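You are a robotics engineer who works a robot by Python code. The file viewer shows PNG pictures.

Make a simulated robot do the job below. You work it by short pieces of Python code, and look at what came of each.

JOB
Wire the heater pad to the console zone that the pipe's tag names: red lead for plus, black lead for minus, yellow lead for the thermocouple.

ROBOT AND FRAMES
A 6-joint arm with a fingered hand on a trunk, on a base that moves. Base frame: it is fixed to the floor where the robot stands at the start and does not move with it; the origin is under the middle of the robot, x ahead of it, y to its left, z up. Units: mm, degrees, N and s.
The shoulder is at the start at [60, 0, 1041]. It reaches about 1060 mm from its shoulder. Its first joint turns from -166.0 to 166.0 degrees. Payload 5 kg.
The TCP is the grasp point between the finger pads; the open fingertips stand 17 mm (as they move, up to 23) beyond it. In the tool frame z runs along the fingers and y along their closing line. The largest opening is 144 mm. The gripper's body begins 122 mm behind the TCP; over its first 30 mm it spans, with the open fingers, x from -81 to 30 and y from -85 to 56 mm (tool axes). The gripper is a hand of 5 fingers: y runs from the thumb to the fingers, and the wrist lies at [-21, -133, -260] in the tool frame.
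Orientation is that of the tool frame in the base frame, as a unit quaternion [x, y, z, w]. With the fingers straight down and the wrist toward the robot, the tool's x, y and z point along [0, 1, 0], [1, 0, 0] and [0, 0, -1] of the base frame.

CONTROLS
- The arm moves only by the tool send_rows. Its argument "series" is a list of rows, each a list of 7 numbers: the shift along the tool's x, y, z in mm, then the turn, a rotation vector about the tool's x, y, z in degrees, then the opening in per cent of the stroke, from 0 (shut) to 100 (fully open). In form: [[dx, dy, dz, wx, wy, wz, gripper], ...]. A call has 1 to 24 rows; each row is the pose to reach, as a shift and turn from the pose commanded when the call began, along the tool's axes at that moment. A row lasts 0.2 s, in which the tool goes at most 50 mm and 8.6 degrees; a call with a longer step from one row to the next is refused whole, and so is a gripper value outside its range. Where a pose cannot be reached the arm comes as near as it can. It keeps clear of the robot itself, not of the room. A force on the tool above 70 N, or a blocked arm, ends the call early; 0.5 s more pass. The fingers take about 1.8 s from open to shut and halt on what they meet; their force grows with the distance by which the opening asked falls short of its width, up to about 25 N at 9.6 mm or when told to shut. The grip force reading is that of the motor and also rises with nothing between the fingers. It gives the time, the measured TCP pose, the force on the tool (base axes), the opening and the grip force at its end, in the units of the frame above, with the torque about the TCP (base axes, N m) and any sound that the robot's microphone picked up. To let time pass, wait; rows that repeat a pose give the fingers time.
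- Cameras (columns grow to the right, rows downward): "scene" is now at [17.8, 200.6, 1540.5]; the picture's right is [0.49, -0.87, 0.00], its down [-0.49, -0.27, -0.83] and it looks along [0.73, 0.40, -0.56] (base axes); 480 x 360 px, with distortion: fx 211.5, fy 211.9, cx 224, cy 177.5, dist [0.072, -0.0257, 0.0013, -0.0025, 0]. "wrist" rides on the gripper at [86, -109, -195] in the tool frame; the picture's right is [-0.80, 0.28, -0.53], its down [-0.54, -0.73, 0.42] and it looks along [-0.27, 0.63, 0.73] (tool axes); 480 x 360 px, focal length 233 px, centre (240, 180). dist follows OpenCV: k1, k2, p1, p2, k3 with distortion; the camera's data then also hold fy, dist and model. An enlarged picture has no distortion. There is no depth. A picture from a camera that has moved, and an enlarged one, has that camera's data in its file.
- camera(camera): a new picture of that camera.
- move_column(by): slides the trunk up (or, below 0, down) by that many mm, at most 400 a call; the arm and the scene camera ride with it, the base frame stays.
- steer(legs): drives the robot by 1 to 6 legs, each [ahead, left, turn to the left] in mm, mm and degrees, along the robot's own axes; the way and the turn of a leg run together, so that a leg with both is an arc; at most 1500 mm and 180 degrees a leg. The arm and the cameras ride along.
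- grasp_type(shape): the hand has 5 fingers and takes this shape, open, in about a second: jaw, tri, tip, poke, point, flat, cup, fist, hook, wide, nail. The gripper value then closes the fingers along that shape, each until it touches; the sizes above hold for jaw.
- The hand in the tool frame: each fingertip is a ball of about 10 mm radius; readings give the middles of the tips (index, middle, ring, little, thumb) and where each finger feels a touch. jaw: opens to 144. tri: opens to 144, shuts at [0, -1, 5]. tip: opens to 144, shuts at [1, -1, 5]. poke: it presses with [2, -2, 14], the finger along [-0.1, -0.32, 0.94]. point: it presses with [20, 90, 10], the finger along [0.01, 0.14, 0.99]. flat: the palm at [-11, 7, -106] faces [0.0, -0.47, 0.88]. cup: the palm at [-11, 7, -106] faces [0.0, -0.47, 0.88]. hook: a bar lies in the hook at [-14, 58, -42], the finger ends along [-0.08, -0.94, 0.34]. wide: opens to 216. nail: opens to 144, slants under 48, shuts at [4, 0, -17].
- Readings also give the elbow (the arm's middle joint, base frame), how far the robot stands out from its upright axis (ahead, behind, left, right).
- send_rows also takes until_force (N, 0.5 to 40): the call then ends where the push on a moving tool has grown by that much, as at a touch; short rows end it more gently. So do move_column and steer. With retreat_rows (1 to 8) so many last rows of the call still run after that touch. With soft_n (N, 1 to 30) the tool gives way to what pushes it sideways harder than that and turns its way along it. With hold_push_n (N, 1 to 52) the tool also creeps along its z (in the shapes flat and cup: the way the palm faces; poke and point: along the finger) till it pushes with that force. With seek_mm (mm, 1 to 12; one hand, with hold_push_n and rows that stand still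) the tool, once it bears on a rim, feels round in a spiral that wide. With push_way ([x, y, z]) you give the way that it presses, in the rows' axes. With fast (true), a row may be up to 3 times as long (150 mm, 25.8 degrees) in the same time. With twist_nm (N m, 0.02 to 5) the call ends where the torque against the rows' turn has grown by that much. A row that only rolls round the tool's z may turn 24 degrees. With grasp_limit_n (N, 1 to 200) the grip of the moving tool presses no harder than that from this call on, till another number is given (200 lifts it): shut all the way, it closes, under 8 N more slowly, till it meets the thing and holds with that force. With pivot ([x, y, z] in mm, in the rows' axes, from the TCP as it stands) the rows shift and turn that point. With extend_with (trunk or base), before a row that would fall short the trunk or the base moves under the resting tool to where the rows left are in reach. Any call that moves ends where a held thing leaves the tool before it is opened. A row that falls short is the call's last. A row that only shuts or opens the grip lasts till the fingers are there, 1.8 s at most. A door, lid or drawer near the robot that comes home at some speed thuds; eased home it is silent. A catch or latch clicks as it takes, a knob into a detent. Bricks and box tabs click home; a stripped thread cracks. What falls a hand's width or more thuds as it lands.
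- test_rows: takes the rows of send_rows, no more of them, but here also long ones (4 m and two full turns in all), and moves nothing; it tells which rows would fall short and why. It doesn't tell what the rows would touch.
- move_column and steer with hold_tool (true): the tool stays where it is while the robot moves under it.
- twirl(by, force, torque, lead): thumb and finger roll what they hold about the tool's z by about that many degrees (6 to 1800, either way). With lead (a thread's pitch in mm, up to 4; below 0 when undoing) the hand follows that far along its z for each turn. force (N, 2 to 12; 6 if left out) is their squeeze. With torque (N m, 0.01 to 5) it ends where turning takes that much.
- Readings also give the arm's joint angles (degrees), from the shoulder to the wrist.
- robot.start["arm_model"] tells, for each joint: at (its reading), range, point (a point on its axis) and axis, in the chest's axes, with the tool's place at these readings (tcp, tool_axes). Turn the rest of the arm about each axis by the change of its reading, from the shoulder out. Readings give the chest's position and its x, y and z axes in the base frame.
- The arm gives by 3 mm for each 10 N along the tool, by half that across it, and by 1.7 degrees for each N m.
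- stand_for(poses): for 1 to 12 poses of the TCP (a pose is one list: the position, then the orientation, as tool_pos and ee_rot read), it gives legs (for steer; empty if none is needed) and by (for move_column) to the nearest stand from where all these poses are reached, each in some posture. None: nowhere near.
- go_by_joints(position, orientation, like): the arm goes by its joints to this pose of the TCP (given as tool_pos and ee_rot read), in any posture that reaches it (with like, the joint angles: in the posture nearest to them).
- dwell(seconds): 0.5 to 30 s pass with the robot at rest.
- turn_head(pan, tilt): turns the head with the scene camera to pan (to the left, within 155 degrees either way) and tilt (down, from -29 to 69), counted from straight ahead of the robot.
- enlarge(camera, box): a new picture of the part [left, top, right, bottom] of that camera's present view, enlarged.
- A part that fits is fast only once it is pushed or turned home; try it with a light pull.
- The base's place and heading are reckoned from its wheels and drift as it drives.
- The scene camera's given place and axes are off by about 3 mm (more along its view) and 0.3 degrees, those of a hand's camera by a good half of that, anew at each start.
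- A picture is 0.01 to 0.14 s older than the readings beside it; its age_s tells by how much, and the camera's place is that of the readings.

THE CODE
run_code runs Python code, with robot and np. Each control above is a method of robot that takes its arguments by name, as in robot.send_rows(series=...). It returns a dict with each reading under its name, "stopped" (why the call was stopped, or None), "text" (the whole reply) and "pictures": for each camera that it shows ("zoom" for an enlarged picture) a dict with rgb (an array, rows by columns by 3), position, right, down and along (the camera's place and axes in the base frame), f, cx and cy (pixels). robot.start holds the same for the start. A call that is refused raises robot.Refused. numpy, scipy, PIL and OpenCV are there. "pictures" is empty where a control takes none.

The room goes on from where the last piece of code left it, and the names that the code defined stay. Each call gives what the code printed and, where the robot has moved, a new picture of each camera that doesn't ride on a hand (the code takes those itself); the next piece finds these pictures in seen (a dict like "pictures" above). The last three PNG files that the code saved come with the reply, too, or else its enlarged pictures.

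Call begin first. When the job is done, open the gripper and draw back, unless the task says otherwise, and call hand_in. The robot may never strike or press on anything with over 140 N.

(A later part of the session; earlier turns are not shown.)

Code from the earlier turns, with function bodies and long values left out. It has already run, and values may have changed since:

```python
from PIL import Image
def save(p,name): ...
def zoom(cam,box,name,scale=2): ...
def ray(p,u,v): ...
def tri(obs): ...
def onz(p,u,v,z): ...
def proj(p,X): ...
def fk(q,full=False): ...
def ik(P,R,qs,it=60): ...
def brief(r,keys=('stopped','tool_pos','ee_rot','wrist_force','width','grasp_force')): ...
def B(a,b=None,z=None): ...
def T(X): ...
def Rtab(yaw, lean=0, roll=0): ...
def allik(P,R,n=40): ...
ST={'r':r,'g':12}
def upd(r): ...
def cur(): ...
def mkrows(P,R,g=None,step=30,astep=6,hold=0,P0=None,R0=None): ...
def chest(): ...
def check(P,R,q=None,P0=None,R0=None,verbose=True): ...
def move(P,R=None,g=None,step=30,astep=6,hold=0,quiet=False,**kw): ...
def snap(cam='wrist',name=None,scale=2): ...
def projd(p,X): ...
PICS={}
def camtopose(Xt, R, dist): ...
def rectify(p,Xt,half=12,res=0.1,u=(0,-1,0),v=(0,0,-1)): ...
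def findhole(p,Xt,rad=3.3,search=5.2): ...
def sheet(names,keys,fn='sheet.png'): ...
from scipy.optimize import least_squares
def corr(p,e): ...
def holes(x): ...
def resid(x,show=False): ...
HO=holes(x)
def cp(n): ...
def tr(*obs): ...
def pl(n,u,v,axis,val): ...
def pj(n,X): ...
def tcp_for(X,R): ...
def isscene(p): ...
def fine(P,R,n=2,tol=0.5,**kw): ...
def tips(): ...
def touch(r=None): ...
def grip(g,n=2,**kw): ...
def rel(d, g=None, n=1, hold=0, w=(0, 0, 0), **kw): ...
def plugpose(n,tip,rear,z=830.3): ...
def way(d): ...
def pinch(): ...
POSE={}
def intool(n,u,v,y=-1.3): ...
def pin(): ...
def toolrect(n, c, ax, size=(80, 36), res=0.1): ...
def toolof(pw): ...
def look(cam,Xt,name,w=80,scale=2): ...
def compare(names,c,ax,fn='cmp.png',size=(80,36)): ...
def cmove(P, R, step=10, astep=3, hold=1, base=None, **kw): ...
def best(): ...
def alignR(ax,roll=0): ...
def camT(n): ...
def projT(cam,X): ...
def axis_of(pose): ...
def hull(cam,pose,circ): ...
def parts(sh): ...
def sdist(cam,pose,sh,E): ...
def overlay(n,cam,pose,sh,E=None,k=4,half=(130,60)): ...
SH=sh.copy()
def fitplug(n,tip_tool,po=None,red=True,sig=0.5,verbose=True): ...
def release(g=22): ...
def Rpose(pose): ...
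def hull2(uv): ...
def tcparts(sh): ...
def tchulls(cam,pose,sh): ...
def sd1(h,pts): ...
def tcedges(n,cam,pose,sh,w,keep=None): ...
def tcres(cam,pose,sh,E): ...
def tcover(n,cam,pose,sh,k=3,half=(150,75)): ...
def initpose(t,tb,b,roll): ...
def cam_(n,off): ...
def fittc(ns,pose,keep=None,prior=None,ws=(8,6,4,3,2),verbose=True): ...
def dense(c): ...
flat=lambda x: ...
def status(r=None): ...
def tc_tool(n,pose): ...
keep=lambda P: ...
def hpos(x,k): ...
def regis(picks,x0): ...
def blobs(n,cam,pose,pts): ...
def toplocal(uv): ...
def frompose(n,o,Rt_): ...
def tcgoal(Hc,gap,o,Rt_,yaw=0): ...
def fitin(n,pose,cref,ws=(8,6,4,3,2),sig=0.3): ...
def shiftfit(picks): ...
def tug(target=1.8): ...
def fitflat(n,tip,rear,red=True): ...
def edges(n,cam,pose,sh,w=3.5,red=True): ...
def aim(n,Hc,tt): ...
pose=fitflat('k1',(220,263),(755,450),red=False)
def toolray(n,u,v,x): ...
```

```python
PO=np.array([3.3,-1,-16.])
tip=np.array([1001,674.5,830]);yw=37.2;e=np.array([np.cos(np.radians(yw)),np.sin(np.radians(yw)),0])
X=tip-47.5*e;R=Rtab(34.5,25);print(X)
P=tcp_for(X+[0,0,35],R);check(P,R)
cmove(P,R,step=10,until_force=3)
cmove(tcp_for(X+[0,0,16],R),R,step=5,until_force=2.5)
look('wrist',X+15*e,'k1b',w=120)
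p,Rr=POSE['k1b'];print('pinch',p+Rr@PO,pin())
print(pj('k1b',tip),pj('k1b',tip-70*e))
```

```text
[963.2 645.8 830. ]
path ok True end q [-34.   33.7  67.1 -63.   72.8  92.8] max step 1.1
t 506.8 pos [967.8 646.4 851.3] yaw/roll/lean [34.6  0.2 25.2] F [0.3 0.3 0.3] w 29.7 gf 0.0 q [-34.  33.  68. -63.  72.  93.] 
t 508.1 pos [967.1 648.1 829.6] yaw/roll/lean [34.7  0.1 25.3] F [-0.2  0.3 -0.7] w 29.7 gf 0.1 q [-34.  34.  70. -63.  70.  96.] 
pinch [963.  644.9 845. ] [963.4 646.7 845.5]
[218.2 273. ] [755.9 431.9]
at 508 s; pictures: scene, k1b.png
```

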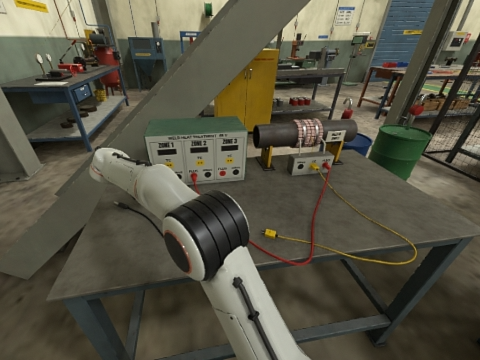

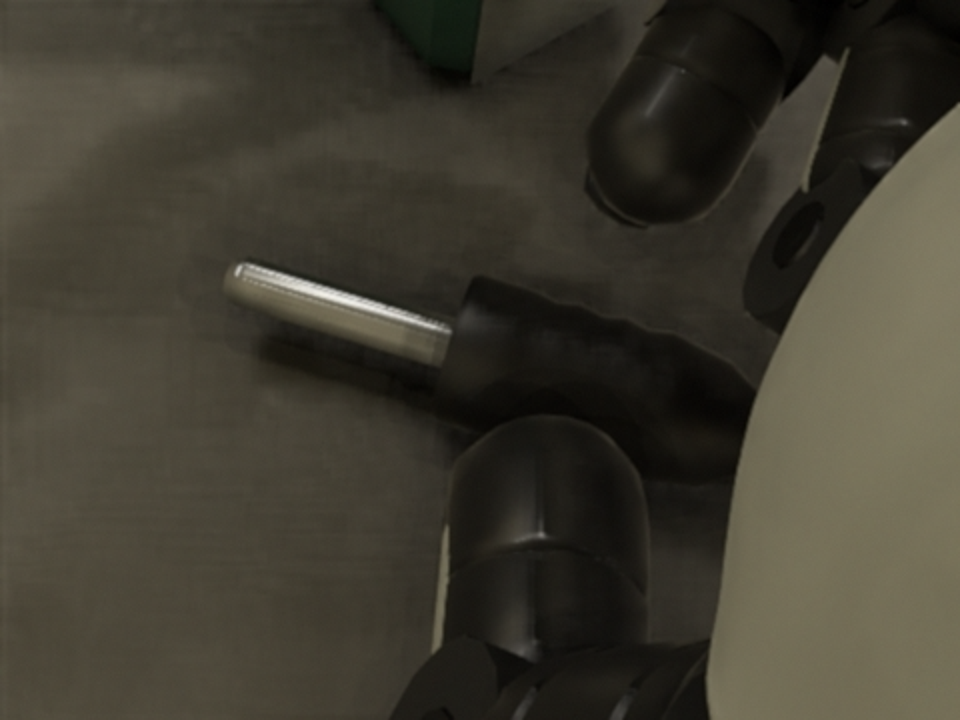

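```python
r=rel([0,0,-20],n=13,until_force=2.5);print(pin());touch()
grip(0,3,grasp_limit_n=5,hold_push_n=3,push_way=way([0,0,-1]))
look('wrist',X+15*e,'k1c',w=120)
```

```text
t 510.9 pos [966.1 647.5 815.3] yaw/roll/lean [34.6  0.2 25.3] F [-0.1 -0.3  1.5] w 29.7 gf 0.1 q [-34.  34.  71. -63.  68.  98.] STOP:stopped in row 12: the force on the tool changed by as much as was asked; the commanded pose now lies on the row's line, as far along as the tool got
[962.4 646.1 831.2]
['touch: [[-2.8, 17.4, -7.4], -, -, -, -]']
t 512.8 pos [966.2 647.3 814. ] yaw/roll/lean [34.7  0.1 25.3] F [0.5 0.2 2.7] w 13.9 gf 4.8 q [-34.  34.  71. -63.  68.  98.] 
[4.3, 15.3, -15.6] [2.0, -20.1, -18.4]
['touch: [[1.7, 8.4, -13.7], -, -, -, [1.5, -11.9, -15.2]]']
at 513 s; pictures: scene, k1c.png
```

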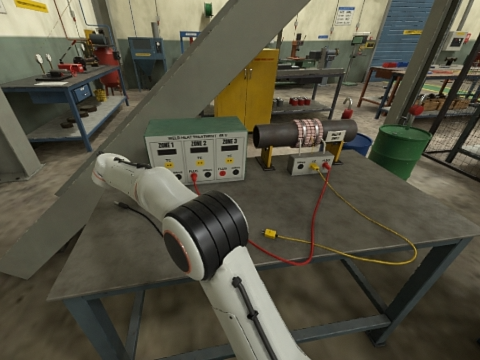

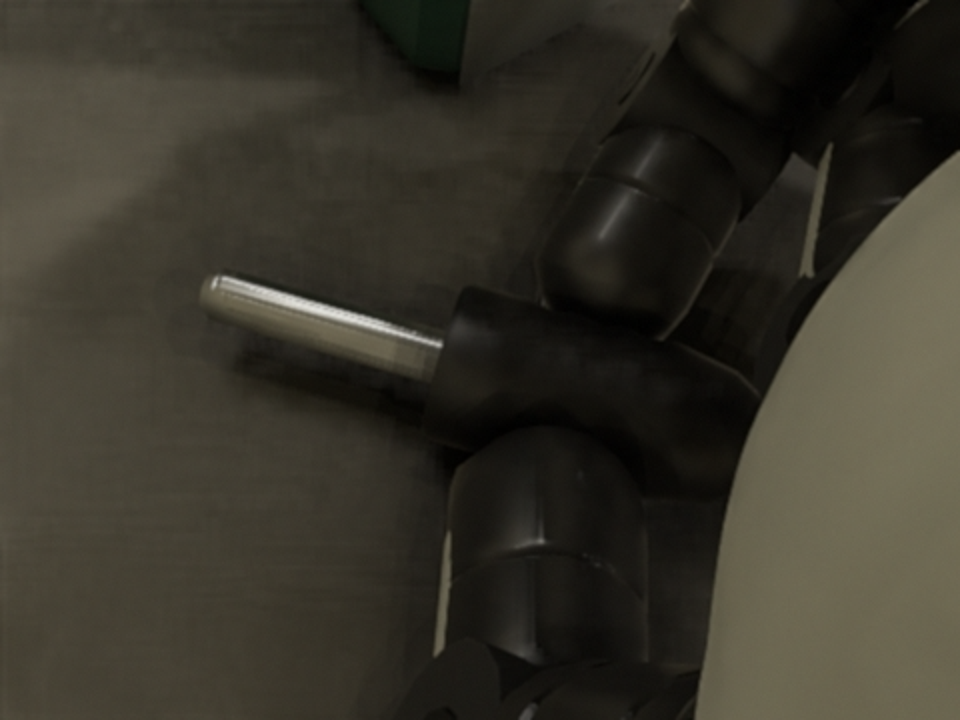

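```python
grip(0,3,grasp_limit_n=11)
grip(0,3,grasp_limit_n=20)
rel([-8,-4,30],n=5,hold=1);touch()
PO=np.array([3.3,-2,-16.])
p,R=cur();look('wrist',p+R@np.array([20,-3,-8]),'h1',w=100)
pose,tt,at,ov=fitplug('h1',np.array([45.5,-5.2,3.0]),red=False);Image.fromarray(ov).save('o.png')
```

```text
t 513.6 pos [965.8 647.6 813.8] yaw/roll/lean [34.7  0.2 25.3] F [-0.   0.4  3.6] w 13.0 gf 10.7 q [-34.  34.  71. -63.  68.  98.] 
[4.3, 15.3, -15.6] [2.0, -20.1, -18.4]
['touch: [[3.0, 8.0, -15.8], -, -, -, [1.9, -12.0, -15.3]]']
t 514.3 pos [966.2 647.8 813.7] yaw/roll/lean [34.7  0.2 25.3] F [-0.7  0.8  3. ] w 12.2 gf 19.7 q [-34.  34.  71. -63.  68.  98.] 
[5.4, 13.8, -15.9] [2.8, -18.5, -18.6]
['touch: [[4.9, 8.3, -17.3], -, -, -, [3.3, -11.9, -16.5]]']
t 515.8 pos [959.6 643.7 842.9] yaw/roll/lean [34.5 -0.2 25.5] F [-0.3 -0.1 -0.5] w 11.5 gf 8.8 q [-34.  32.  71. -63.  71.  95.] 
['touch: [[4.4, 6.5, -15.9], -, -, -, [1.9, -10.8, -16.9]]']
h1 tip [990.1 671.  860.2] yaw,pitch [39.6  2.3] | tool tip [45.6 -7.1  2.5] yaw -5.2 pitch 23.0 len 46.4 off [ 0.3  0.9 -0.4] rms 1.31 [248, 139]
at 516 s; pictures: scene, h1.png, o.png
```

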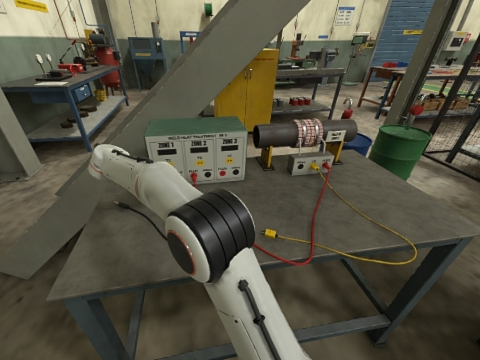

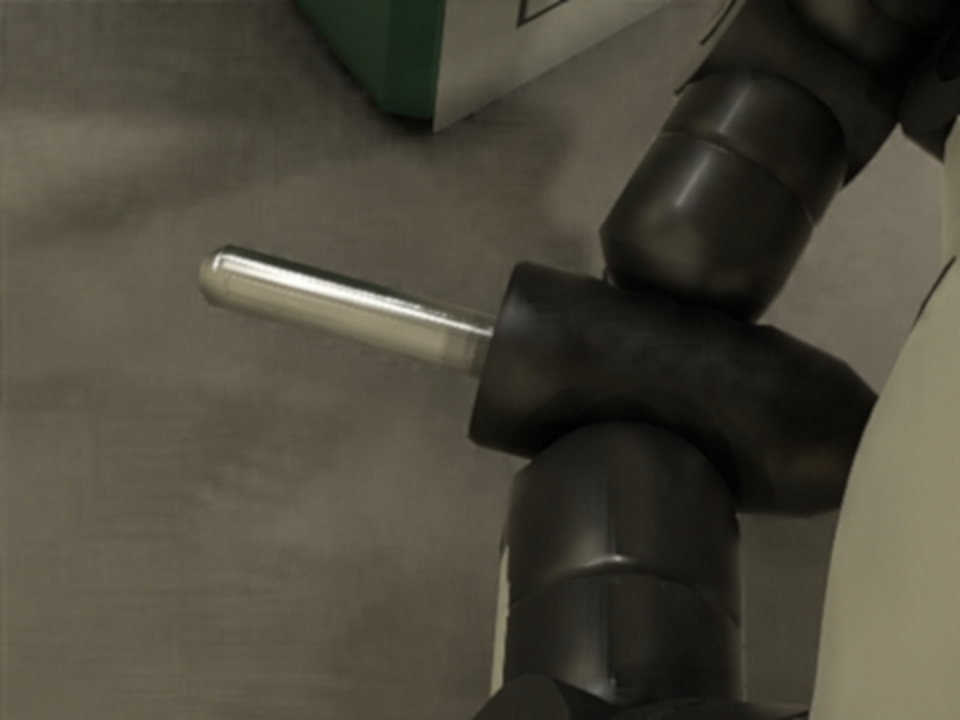

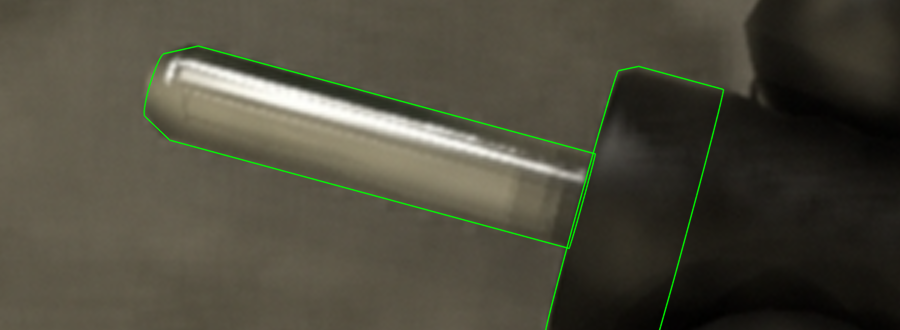

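```python
R=Rtab(15,23)
check([870,570,905],R);move([870,570,905],R,step=15,until_force=None) if False else move([870,570,905],R,step=15)
R=Rtab(-4,23)
check([850,400,915],R);move([850,400,915],R,step=18);touch()
snap('wrist','w.png');snap('scene','s.png')
```

```text
path ok True end q [-36.4  21.   77.4 -72.1  95.4  97.7] max step 1.3
t 518.2 pos [868.7 569.5 905.5] yaw/roll/lean [15.1  0.  22.7] F [-0.6  0.1  1.1] w 11.4 gf 8.8 q [-36.  21.  77. -72.  96.  97.] 
path ok True end q [-24.   13.   86.7 -73.9 100.1 101.4] max step 1.0
t 521.3 pos [850.  399.9 913.7] yaw/roll/lean [-4.3  0.  23.1] F [ 0.8  0.2 -0.8] w 11.3 gf 9.5 q [-24.  13.  87. -74. 100. 102.] 
['touch: [[4.0, 6.6, -16.1], -, -, -, [4.5, -11.3, -17.4]]']
at 521 s; pictures: scene, w.png, s.png
```

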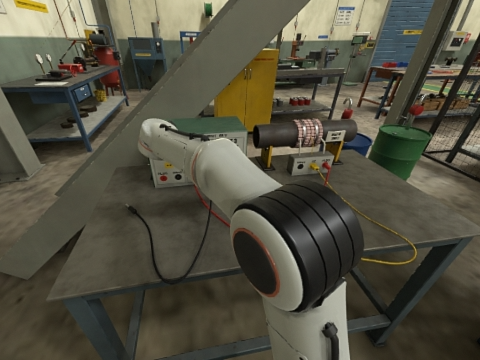

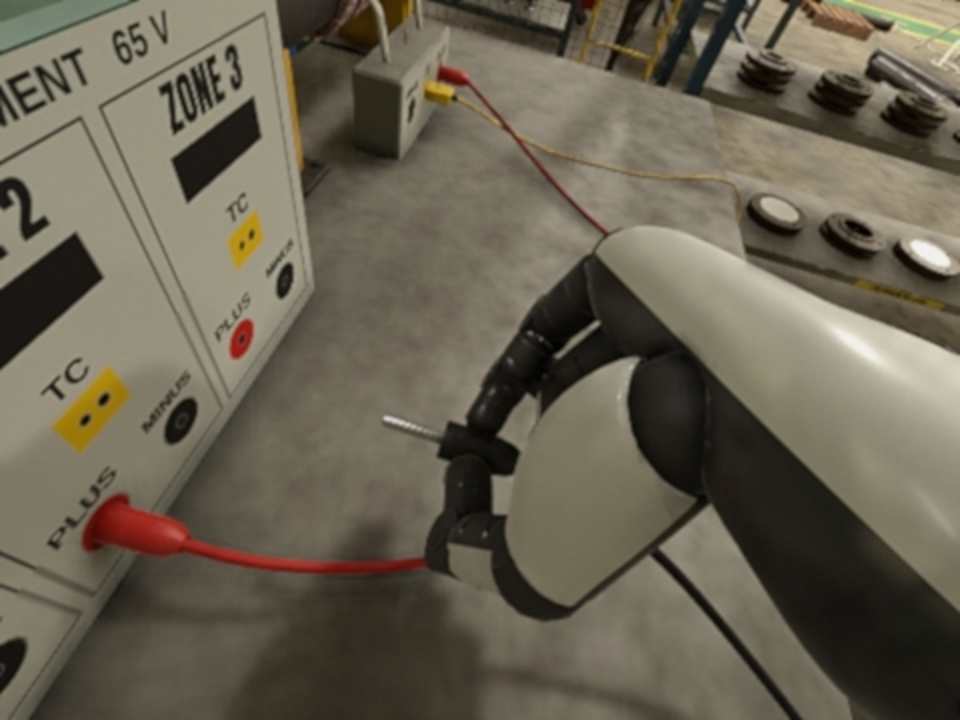

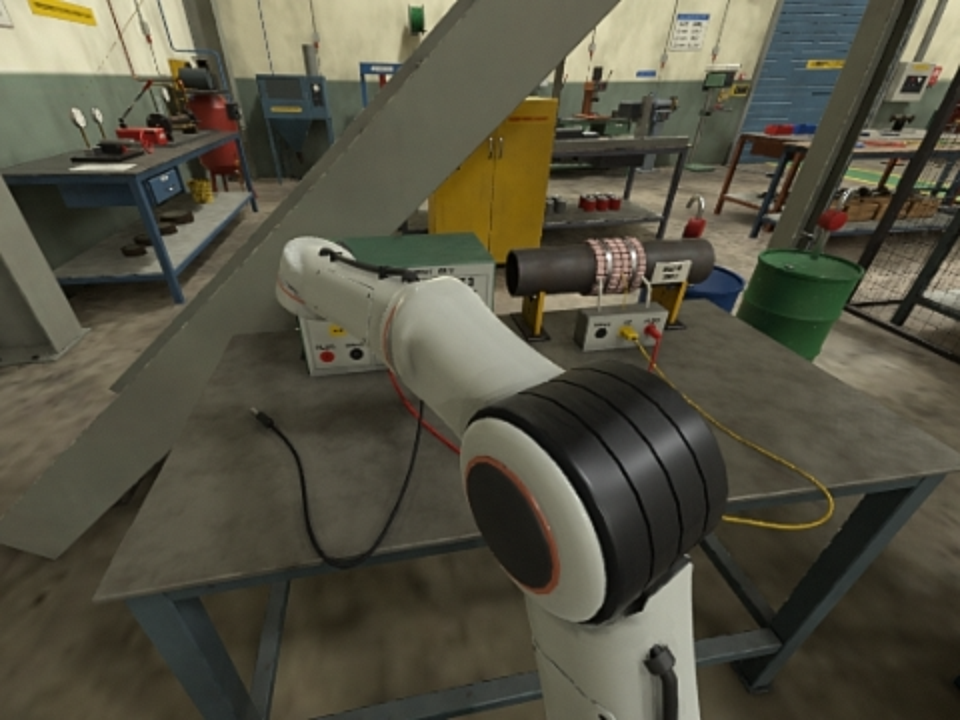

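```python
check([900,200,910],R);move([900,200,910],R,step=15);touch()
snap('scene','s0.png')
check([905,60,900],R);move([905,60,900],R,step=12);touch()
snap('wrist','w.png');snap('scene','s.png')
```

```text
path ok True end q [ -1.7  13.9  86.3 -65.7  80.2  93.1] max step 1.1
t 524.6 pos [901.7 200.6 908.2] yaw/roll/lean [-3.6  0.3 22.7] F [ 0.1  0.5 -1.4] w 11.3 gf 9.1 q [ -1.  14.  86. -65.  80.  93.] 
['touch: [[3.6, 6.8, -15.9], -, -, -, [3.2, -11.2, -17.3]]']
path ok True end q [ 13.   17.3  83.  -58.7  68.1  85.2] max step 0.7
t 528.6 pos [901.7  61.4 900.6] yaw/roll/lean [-4.3 -0.3 23.1] F [-0.4 -0.4 -0.7] w 11.3 gf 9.1 q [ 13.  17.  84. -59.  68.  86.] 
['touch: [[3.8, 7.1, -16.6], -, -, -, [2.7, -10.8, -16.9]]']
at 529 s; pictures: scene, s0.png, w.png, s.png
```

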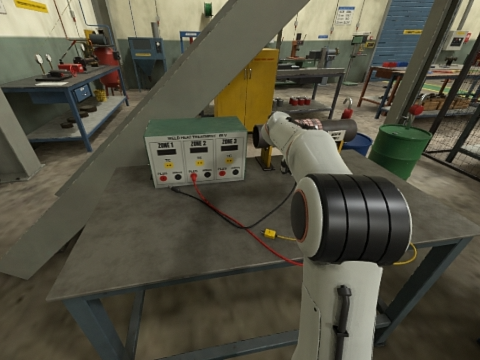

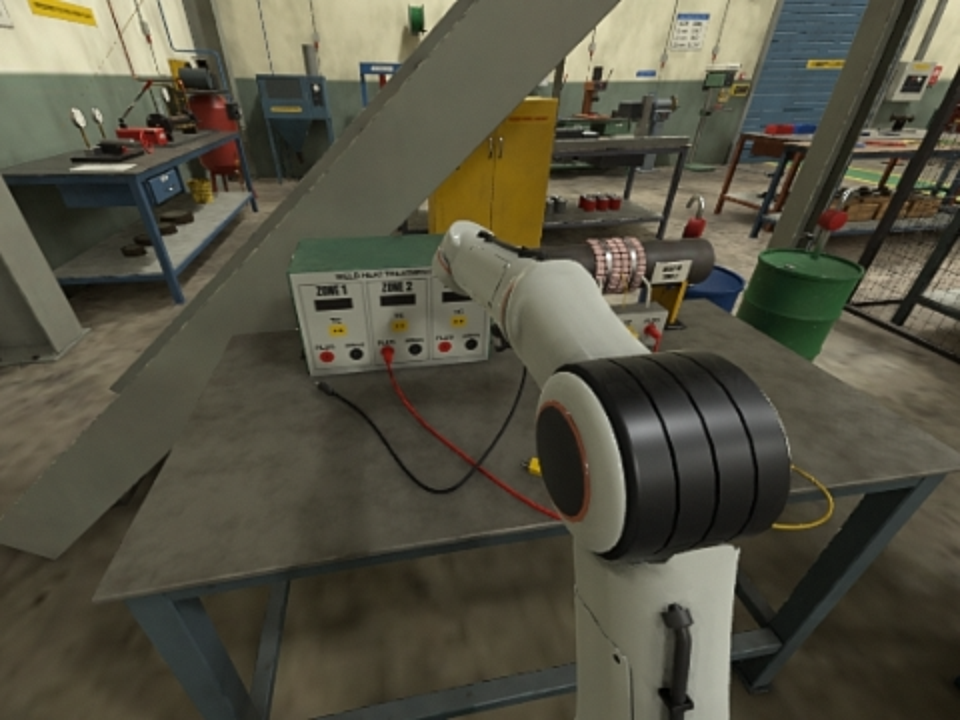

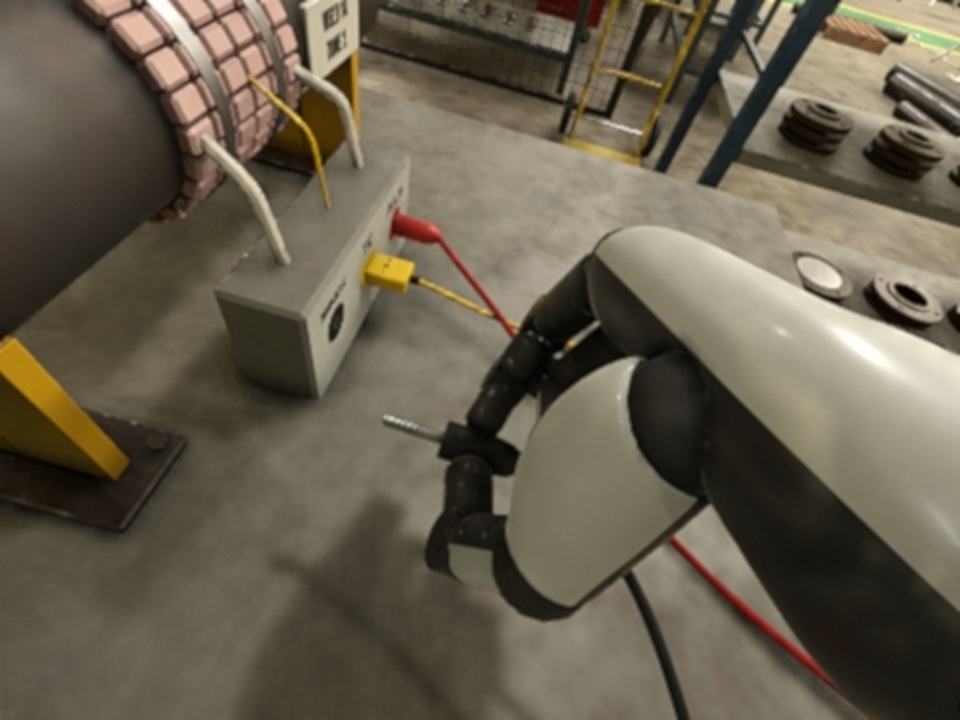

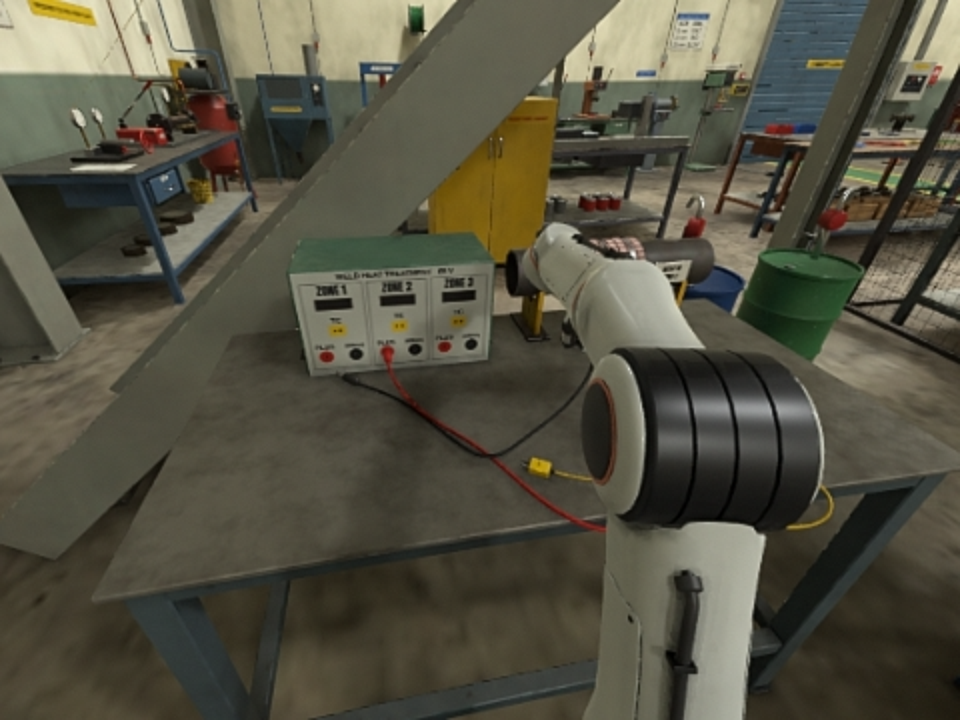

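```python
look('scene',[900,420,830],'s1',w=100)
look('scene',[960,530,830],'s2',w=50)
```

```text
at 529 s; pictures: s1.png, s2.png
```

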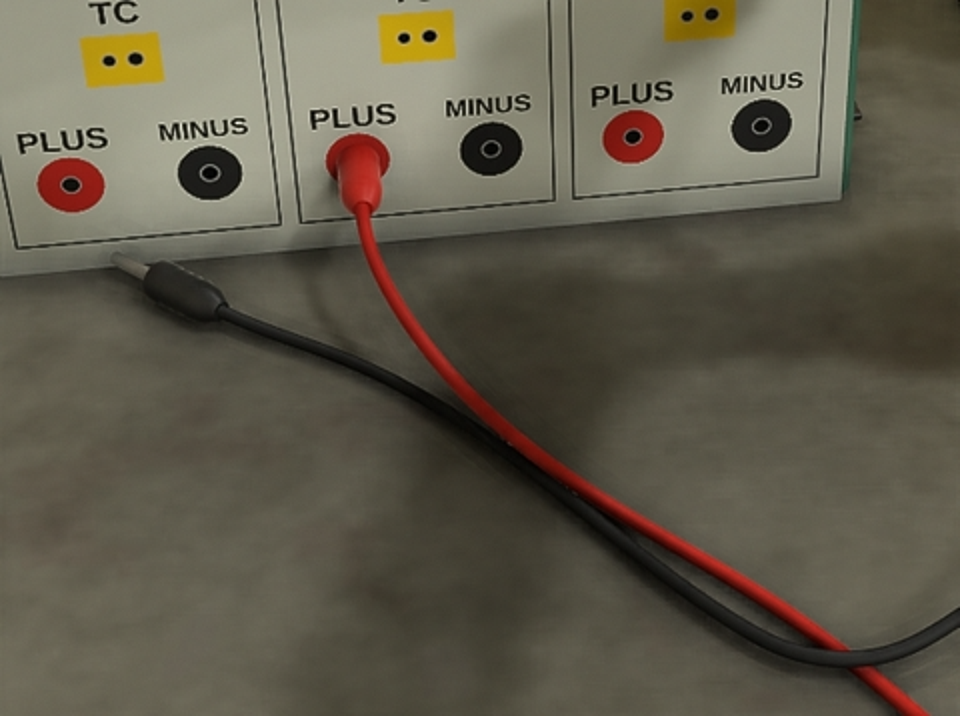

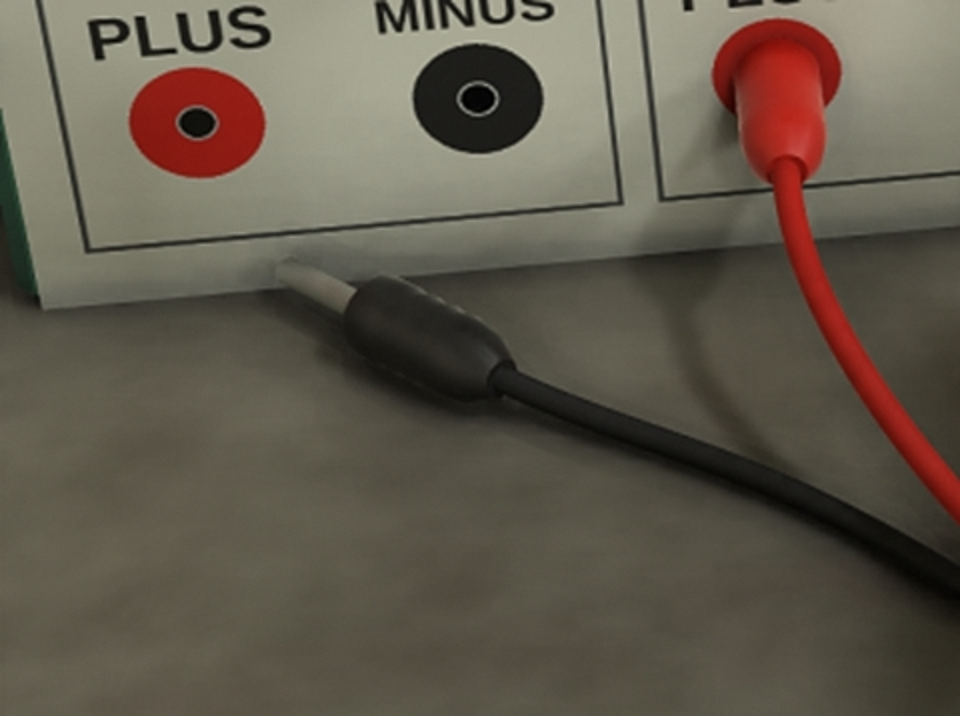

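```python
p,R=cur();look('wrist',p+R@np.array([24,-3,-6]),'h2',w=80)
pose,tt,at,ov=fitplug('h2',tt,red=False)
R=alignR(at,0);Hc=HO['pm'];P=Hc-[35,0,0]-R@tt;print(P)
check(P+[0,0,20],R);move(P+[0,0,20],R,step=10)
cmove(P,R,step=5,until_force=3);touch()
p,R=cur();look('wrist',p+R@np.array([24,-3,-6]),'h3',w=80)
pose,tt,at,ov2=fitplug('h3',tt,red=False);Image.fromarray(np.vstack([ov,ov2])).save('o.png')
snap('wrist','w.png')
```

```text
h2 tip [945.1  60.7 916.9] yaw,pitch [-1.4  2.6] | tool tip [46.5 -4.7  1.7] yaw -2.8 pitch 20.5 len 46.7 off [ 0.5  0.5 -1.3] rms 0.93 [323, 170]
[930.9 -31.1 849.6]
path ok True end q [ 20.9  28.1  71.2 -53.8  64.8  75.5] max step 0.8
t 531.3 pos [933.5 -31.3 871.2] yaw/roll/lean [-3.1  0.1 20.9] F [-0.6  0.1 -0.1] w 11.3 gf 8.8 q [ 21.  28.  71. -54.  65.  76.] 
t 533.1 pos [929.7 -31.8 848.3] yaw/roll/lean [-2.5  0.1 20.4] F [ 0.1  0.2 -0.8] w 11.3 gf 8.4 q [ 21.  28.  74. -54.  62.  78.] 
['touch: [[4.1, 7.4, -15.2], -, -, -, [2.4, -10.5, -16.9]]']
h3 tip [974.7 -31.6 865.6] yaw,pitch [-3.8  1.9] | tool tip [47.3 -2.4 -1.2] yaw 1.2 pitch 18.4 len 46.4 off [-0.   1.3 -0.1] rms 1.37 [314, 174]
at 536 s; pictures: scene, h3.png, o.png, w.png
```

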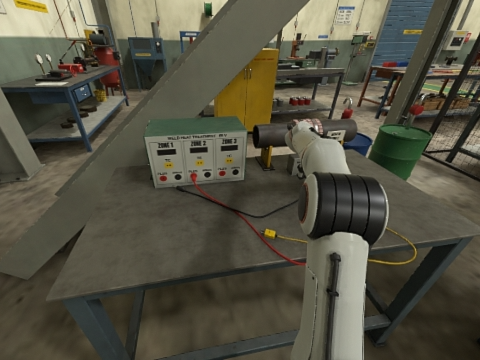

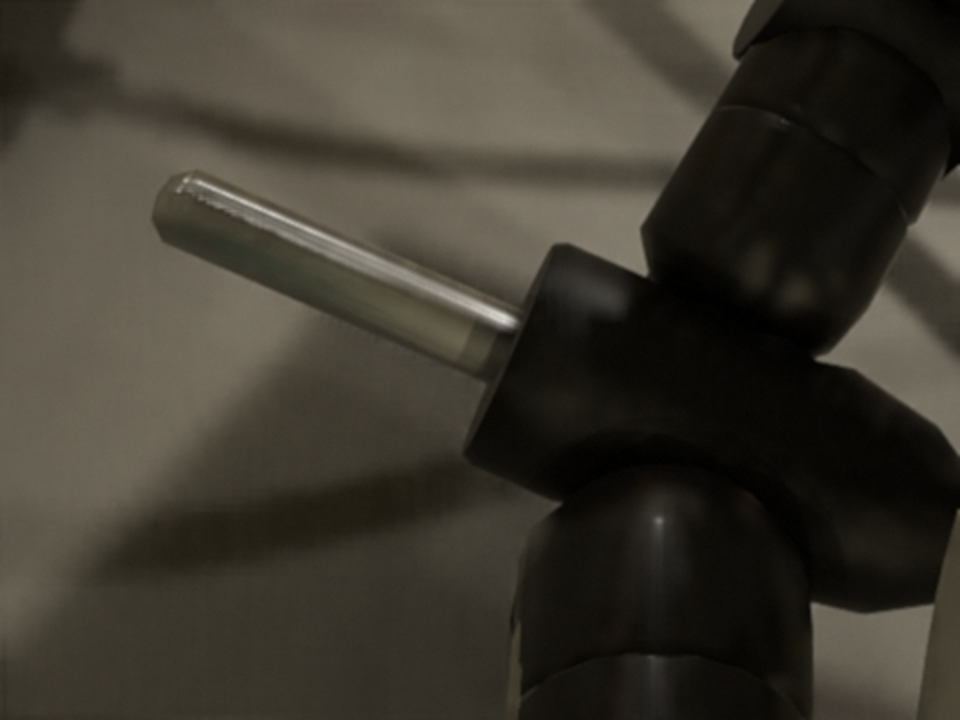

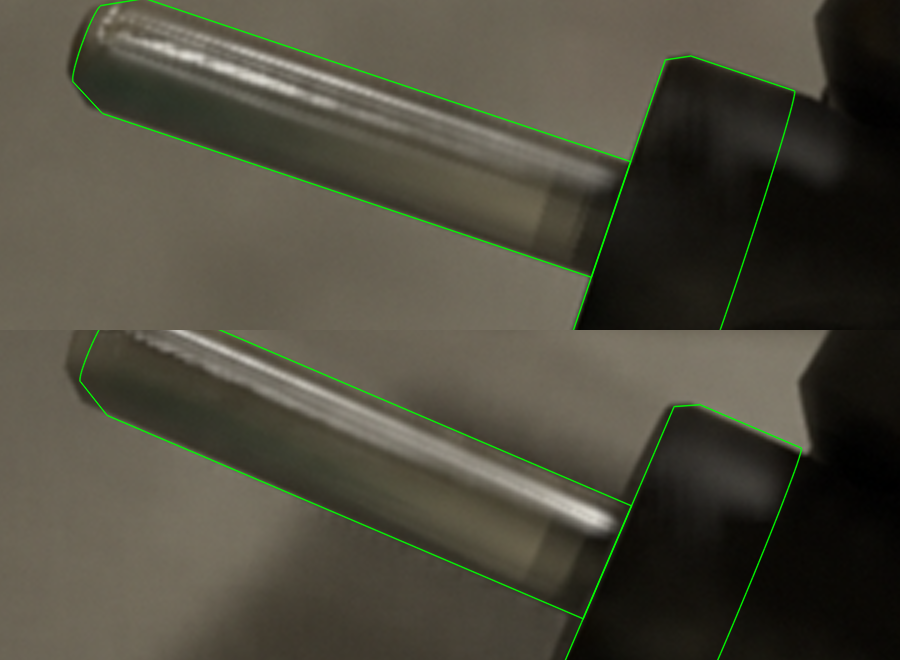

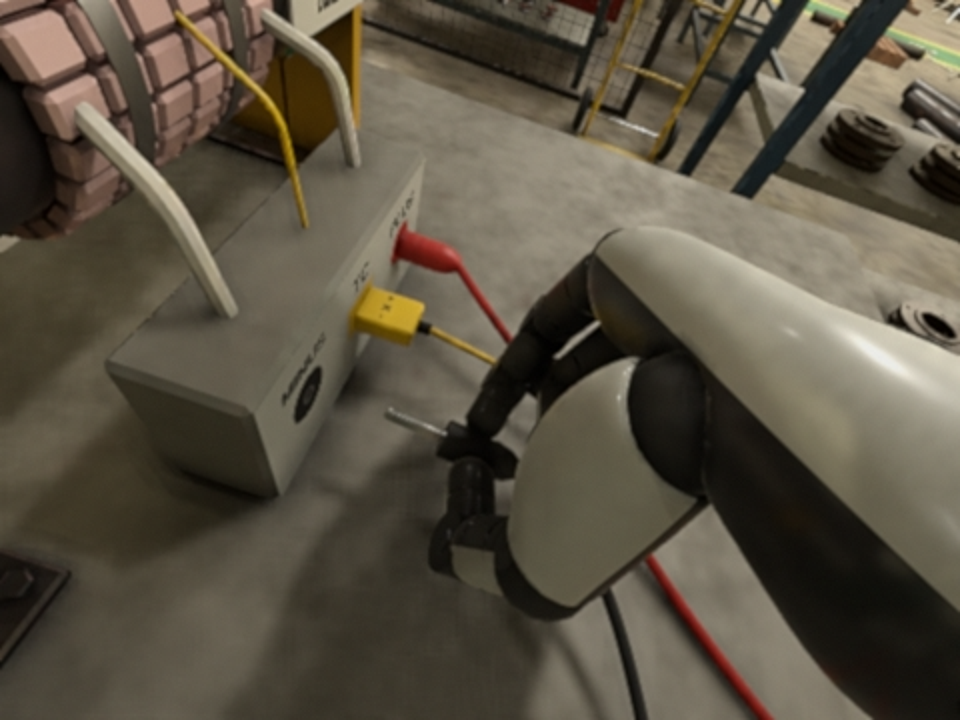

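```python
rel([10,0,35],n=4)
rel([22,-22,0],n=5,until_force=3)
rel([-12,22,0],n=4)
R=Rtab(-1,19.5);P=Hc-[14,0,0]-R@tt
cmove(P,R,step=6,until_force=3);touch()
p,R=cur();look('wrist',p+R@np.array([36,-3,-2]),'h4',w=80)
pose,tt,at,ov2=fitplug('h4',tt,red=False);Image.fromarray(overlay('h4',camT('h4'),pose,SH,k=2,half=(220,110))).save('o.png')
print(SH)
look('scene',[900,420,830],'s1',w=100)
```

```text
t 541.0 pos [940.  -28.9 885.8] yaw/roll/lean [-2.5  0.1 20.4] F [-0.2 -0.6  0.2] w 10.6 gf 9.0 q [ 21.  30.  67. -53.  68.  72.] 
t 542.8 pos [962.4 -52.  885.3] yaw/roll/lean [-2.5  0.2 20.4] F [ 0.3 -0.  -0.3] w 10.8 gf 8.9 q [ 22.  36.  58. -53.  70.  68.] 
t 544.0 pos [950.2 -31.1 884.7] yaw/roll/lean [-2.6  0.  20.6] F [ 0.1  0.5 -0.9] w 10.6 gf 9.1 q [ 20.  31.  64. -54.  69.  72.] 
t 546.2 pos [950.5 -30.5 848.9] yaw/roll/lean [-1.1  0.3 19.8] F [ 1.5 -0.3 -0.2] w 10.6 gf 8.7 q [ 21.  32.  68. -53.  64.  74.] 
['touch: [[4.7, 6.7, -14.7], -, -, -, [2.5, -10.6, -14.4]]']
h4 tip [995.  -33.5 868.2] yaw,pitch [-7.9  4.3] | tool tip [48.2  1.5 -3. ] yaw 6.7 pitch 15.3 len 46.8 off [-0.   1.9 -0.8] rms 1.53 [174, 111]
[ 2.1  2.   3.2 28.9  8.8  1.2  9.4]
at 546 s; pictures: scene, h4.png, o.png, s1.png
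```

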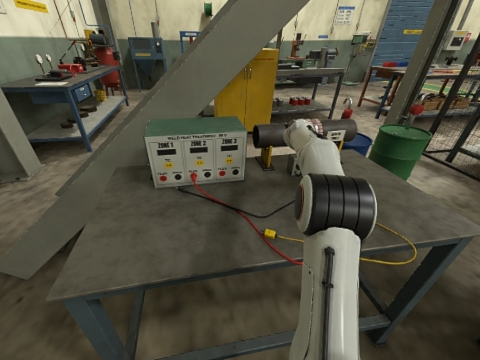

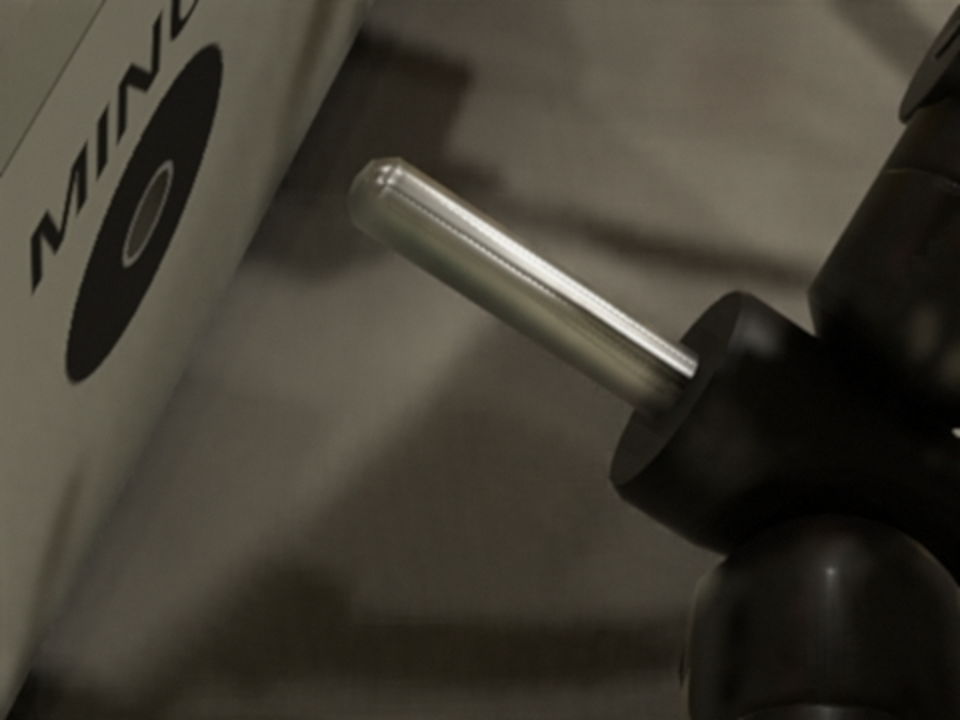

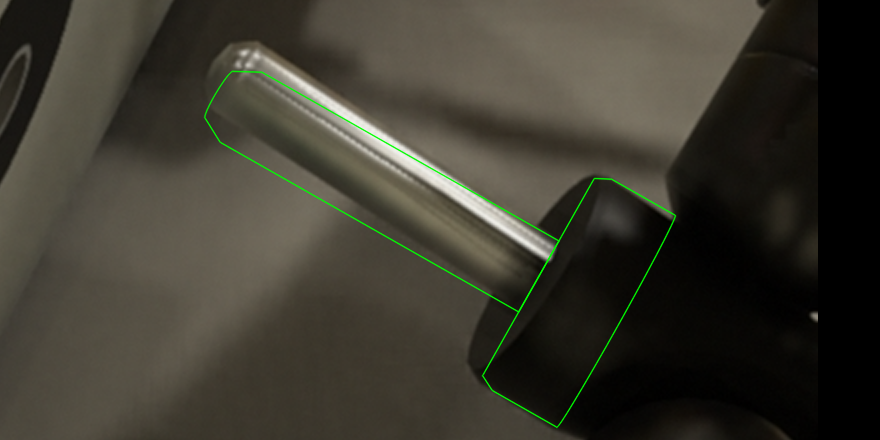

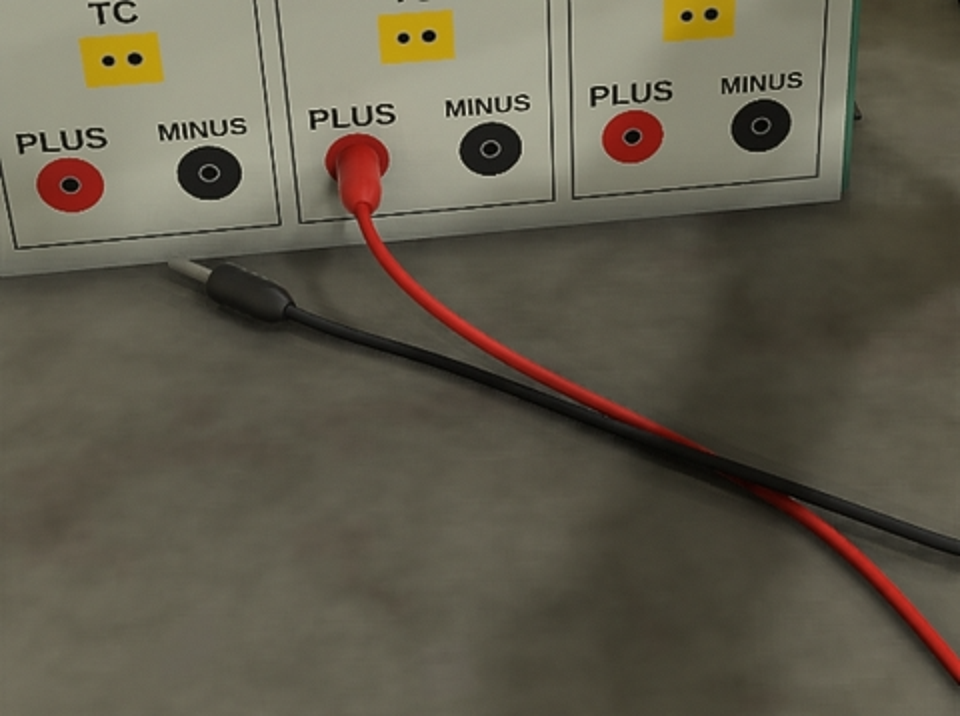

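```python
def fitman(n,tipuv,faceuv,ell,po=None):
    # ell: signed minor/major ratio of the front face (+ = face visible)
    po=PO if po is None else po
    p,R=POSE[n];cam=camT(n);pc=p+R@po
    def f(x):
        e=axis_of(x);c=x[:3]-28.9*e;v=(cam[0]-c)/np.linalg.norm(cam[0]-c);d=pc-x[:3];d=d-e*(d@e)
        return np.r_[projT(cam,x[:3])*2-tipuv,projT(cam,c)*2-faceuv,(e@v-ell)*100,(d@v)*5]
    s=least_squares(f,np.r_[pc+[46,0,0],0,0]);x=s.x;e=axis_of(x)
    tt=R.T@(x[:3]-p);at=R.T@e;print('man',x,'tool',tt,'yaw %.1f pitch %.1f'%(np.degrees(np.arcsin(at[1])),np.degrees(np.arctan2(at[2],at[0]))),s.fun)
    return x,tt,at
x,tt0,at0=fitman('h4',(362,180),(678,388),0.25)
pose,tt,at,ov2=fitplug('h4',tt0,red=False);Image.fromarray(np.vstack([overlay('h4',camT('h4'),q,SH,k=2,half=(220,90)) for q in (x,pose)])).save('o.png')
look('scene',[975,-30,870],'s2',w=40);snap('wrist','w.png')
```

```text
man [994.2 -29.5 879.4  -4.1  18.8] tool [ 51.1  -2.5 -13.9] yaw 2.7 pitch 0.8 [ 1.2  0.8 -1.3 -0.8 -0.2 -0.5]
h4 tip [985.3   0.6 933. ] yaw,pitch [ 9.6 38.8] | tool tip [ 60.1 -32.6 -67.4] yaw -8.6 pitch -19.7 len 74.6 off [12.6 19.5 26.6] rms 7.76 [302, 114]
at 546 s; pictures: o.png, s2.png, w.png
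```

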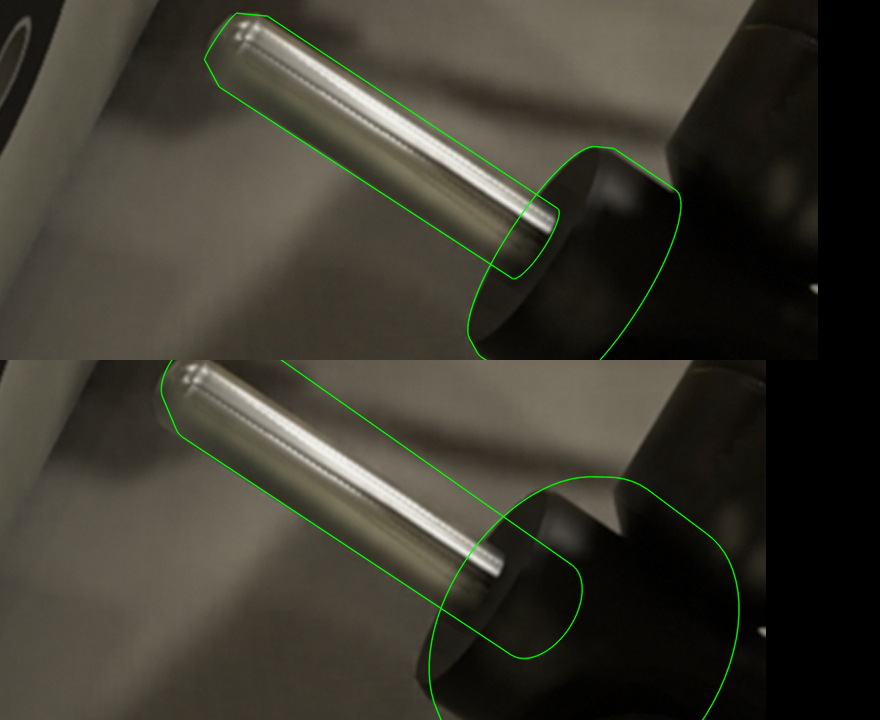

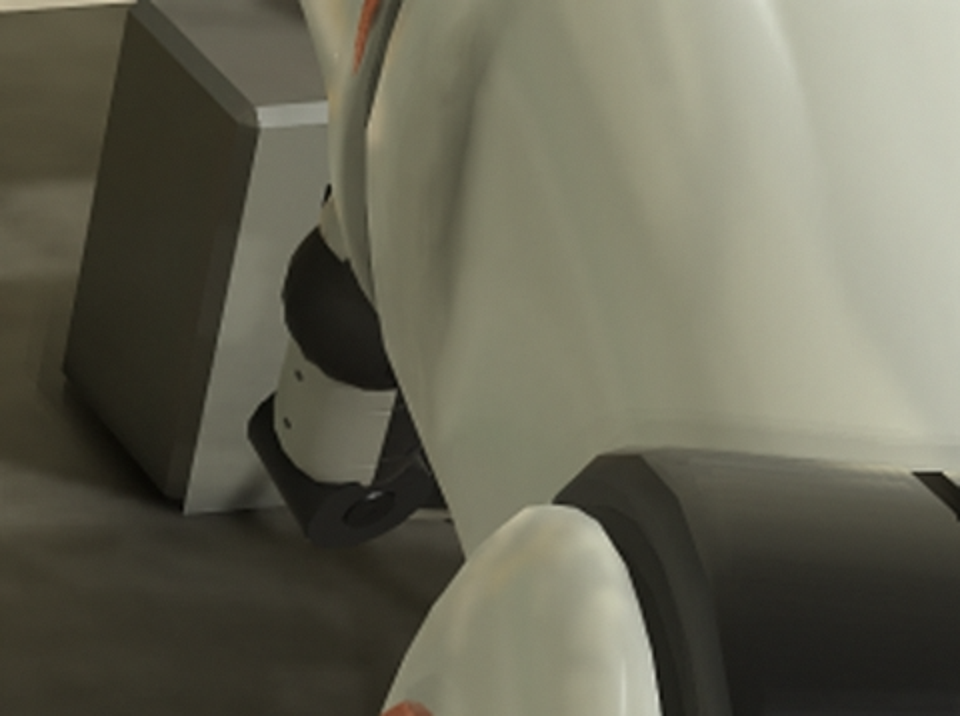

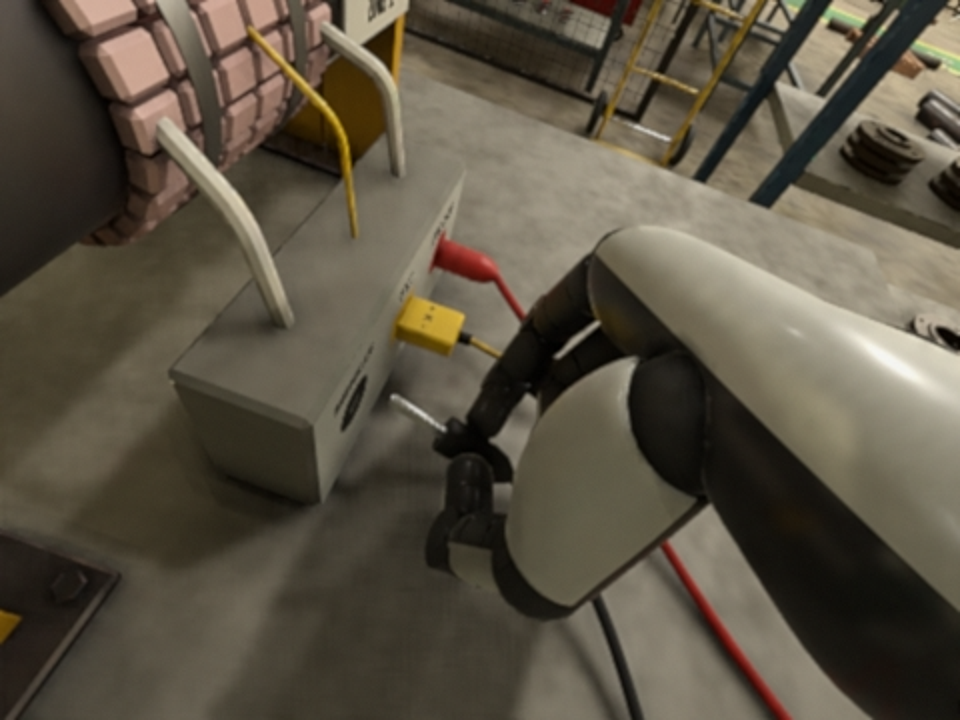

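```python
R=Rtab(-3,25);X=np.array([948,-5,830.])
cmove(tcp_for(X+[0,0,22],R),R,step=6,until_force=3);touch()
r=rel([0,0,-26],n=17,until_force=3);print(pin());touch()
p,R=cur();look('wrist',p+R@np.array([24,-3,-6]),'h5',w=90)
```

```text
t 548.1 pos [951.   -6.1 835.9] yaw/roll/lean [-2.7  0.2 24.7] F [-0.8  0.3 -0.2] w 10.6 gf 9.4 q [ 18.  28.  78. -56.  57.  88.] 
['touch: [[4.4, 6.6, -13.8], -, -, -, [2.1, -9.6, -13.1]]']
t 551.0 pos [951.5  -4.5 821.9] yaw/roll/lean [-2.7  0.2 24.6] F [-0.4  0.1  1.5] w 10.6 gf 13.7 q [ 18.  28.  79. -56.  55.  90.] STOP:stopped in row 12: the force on the tool changed by as much as was asked; the commanded pose now lies on the row's line, as far along as the tool got
[947.9  -2.4 837.8]
['touch: [[3.5, 7.0, -12.7], -, -, -, [0.3, -9.7, -14.3]]']
at 551 s; pictures: scene, h5.png
```

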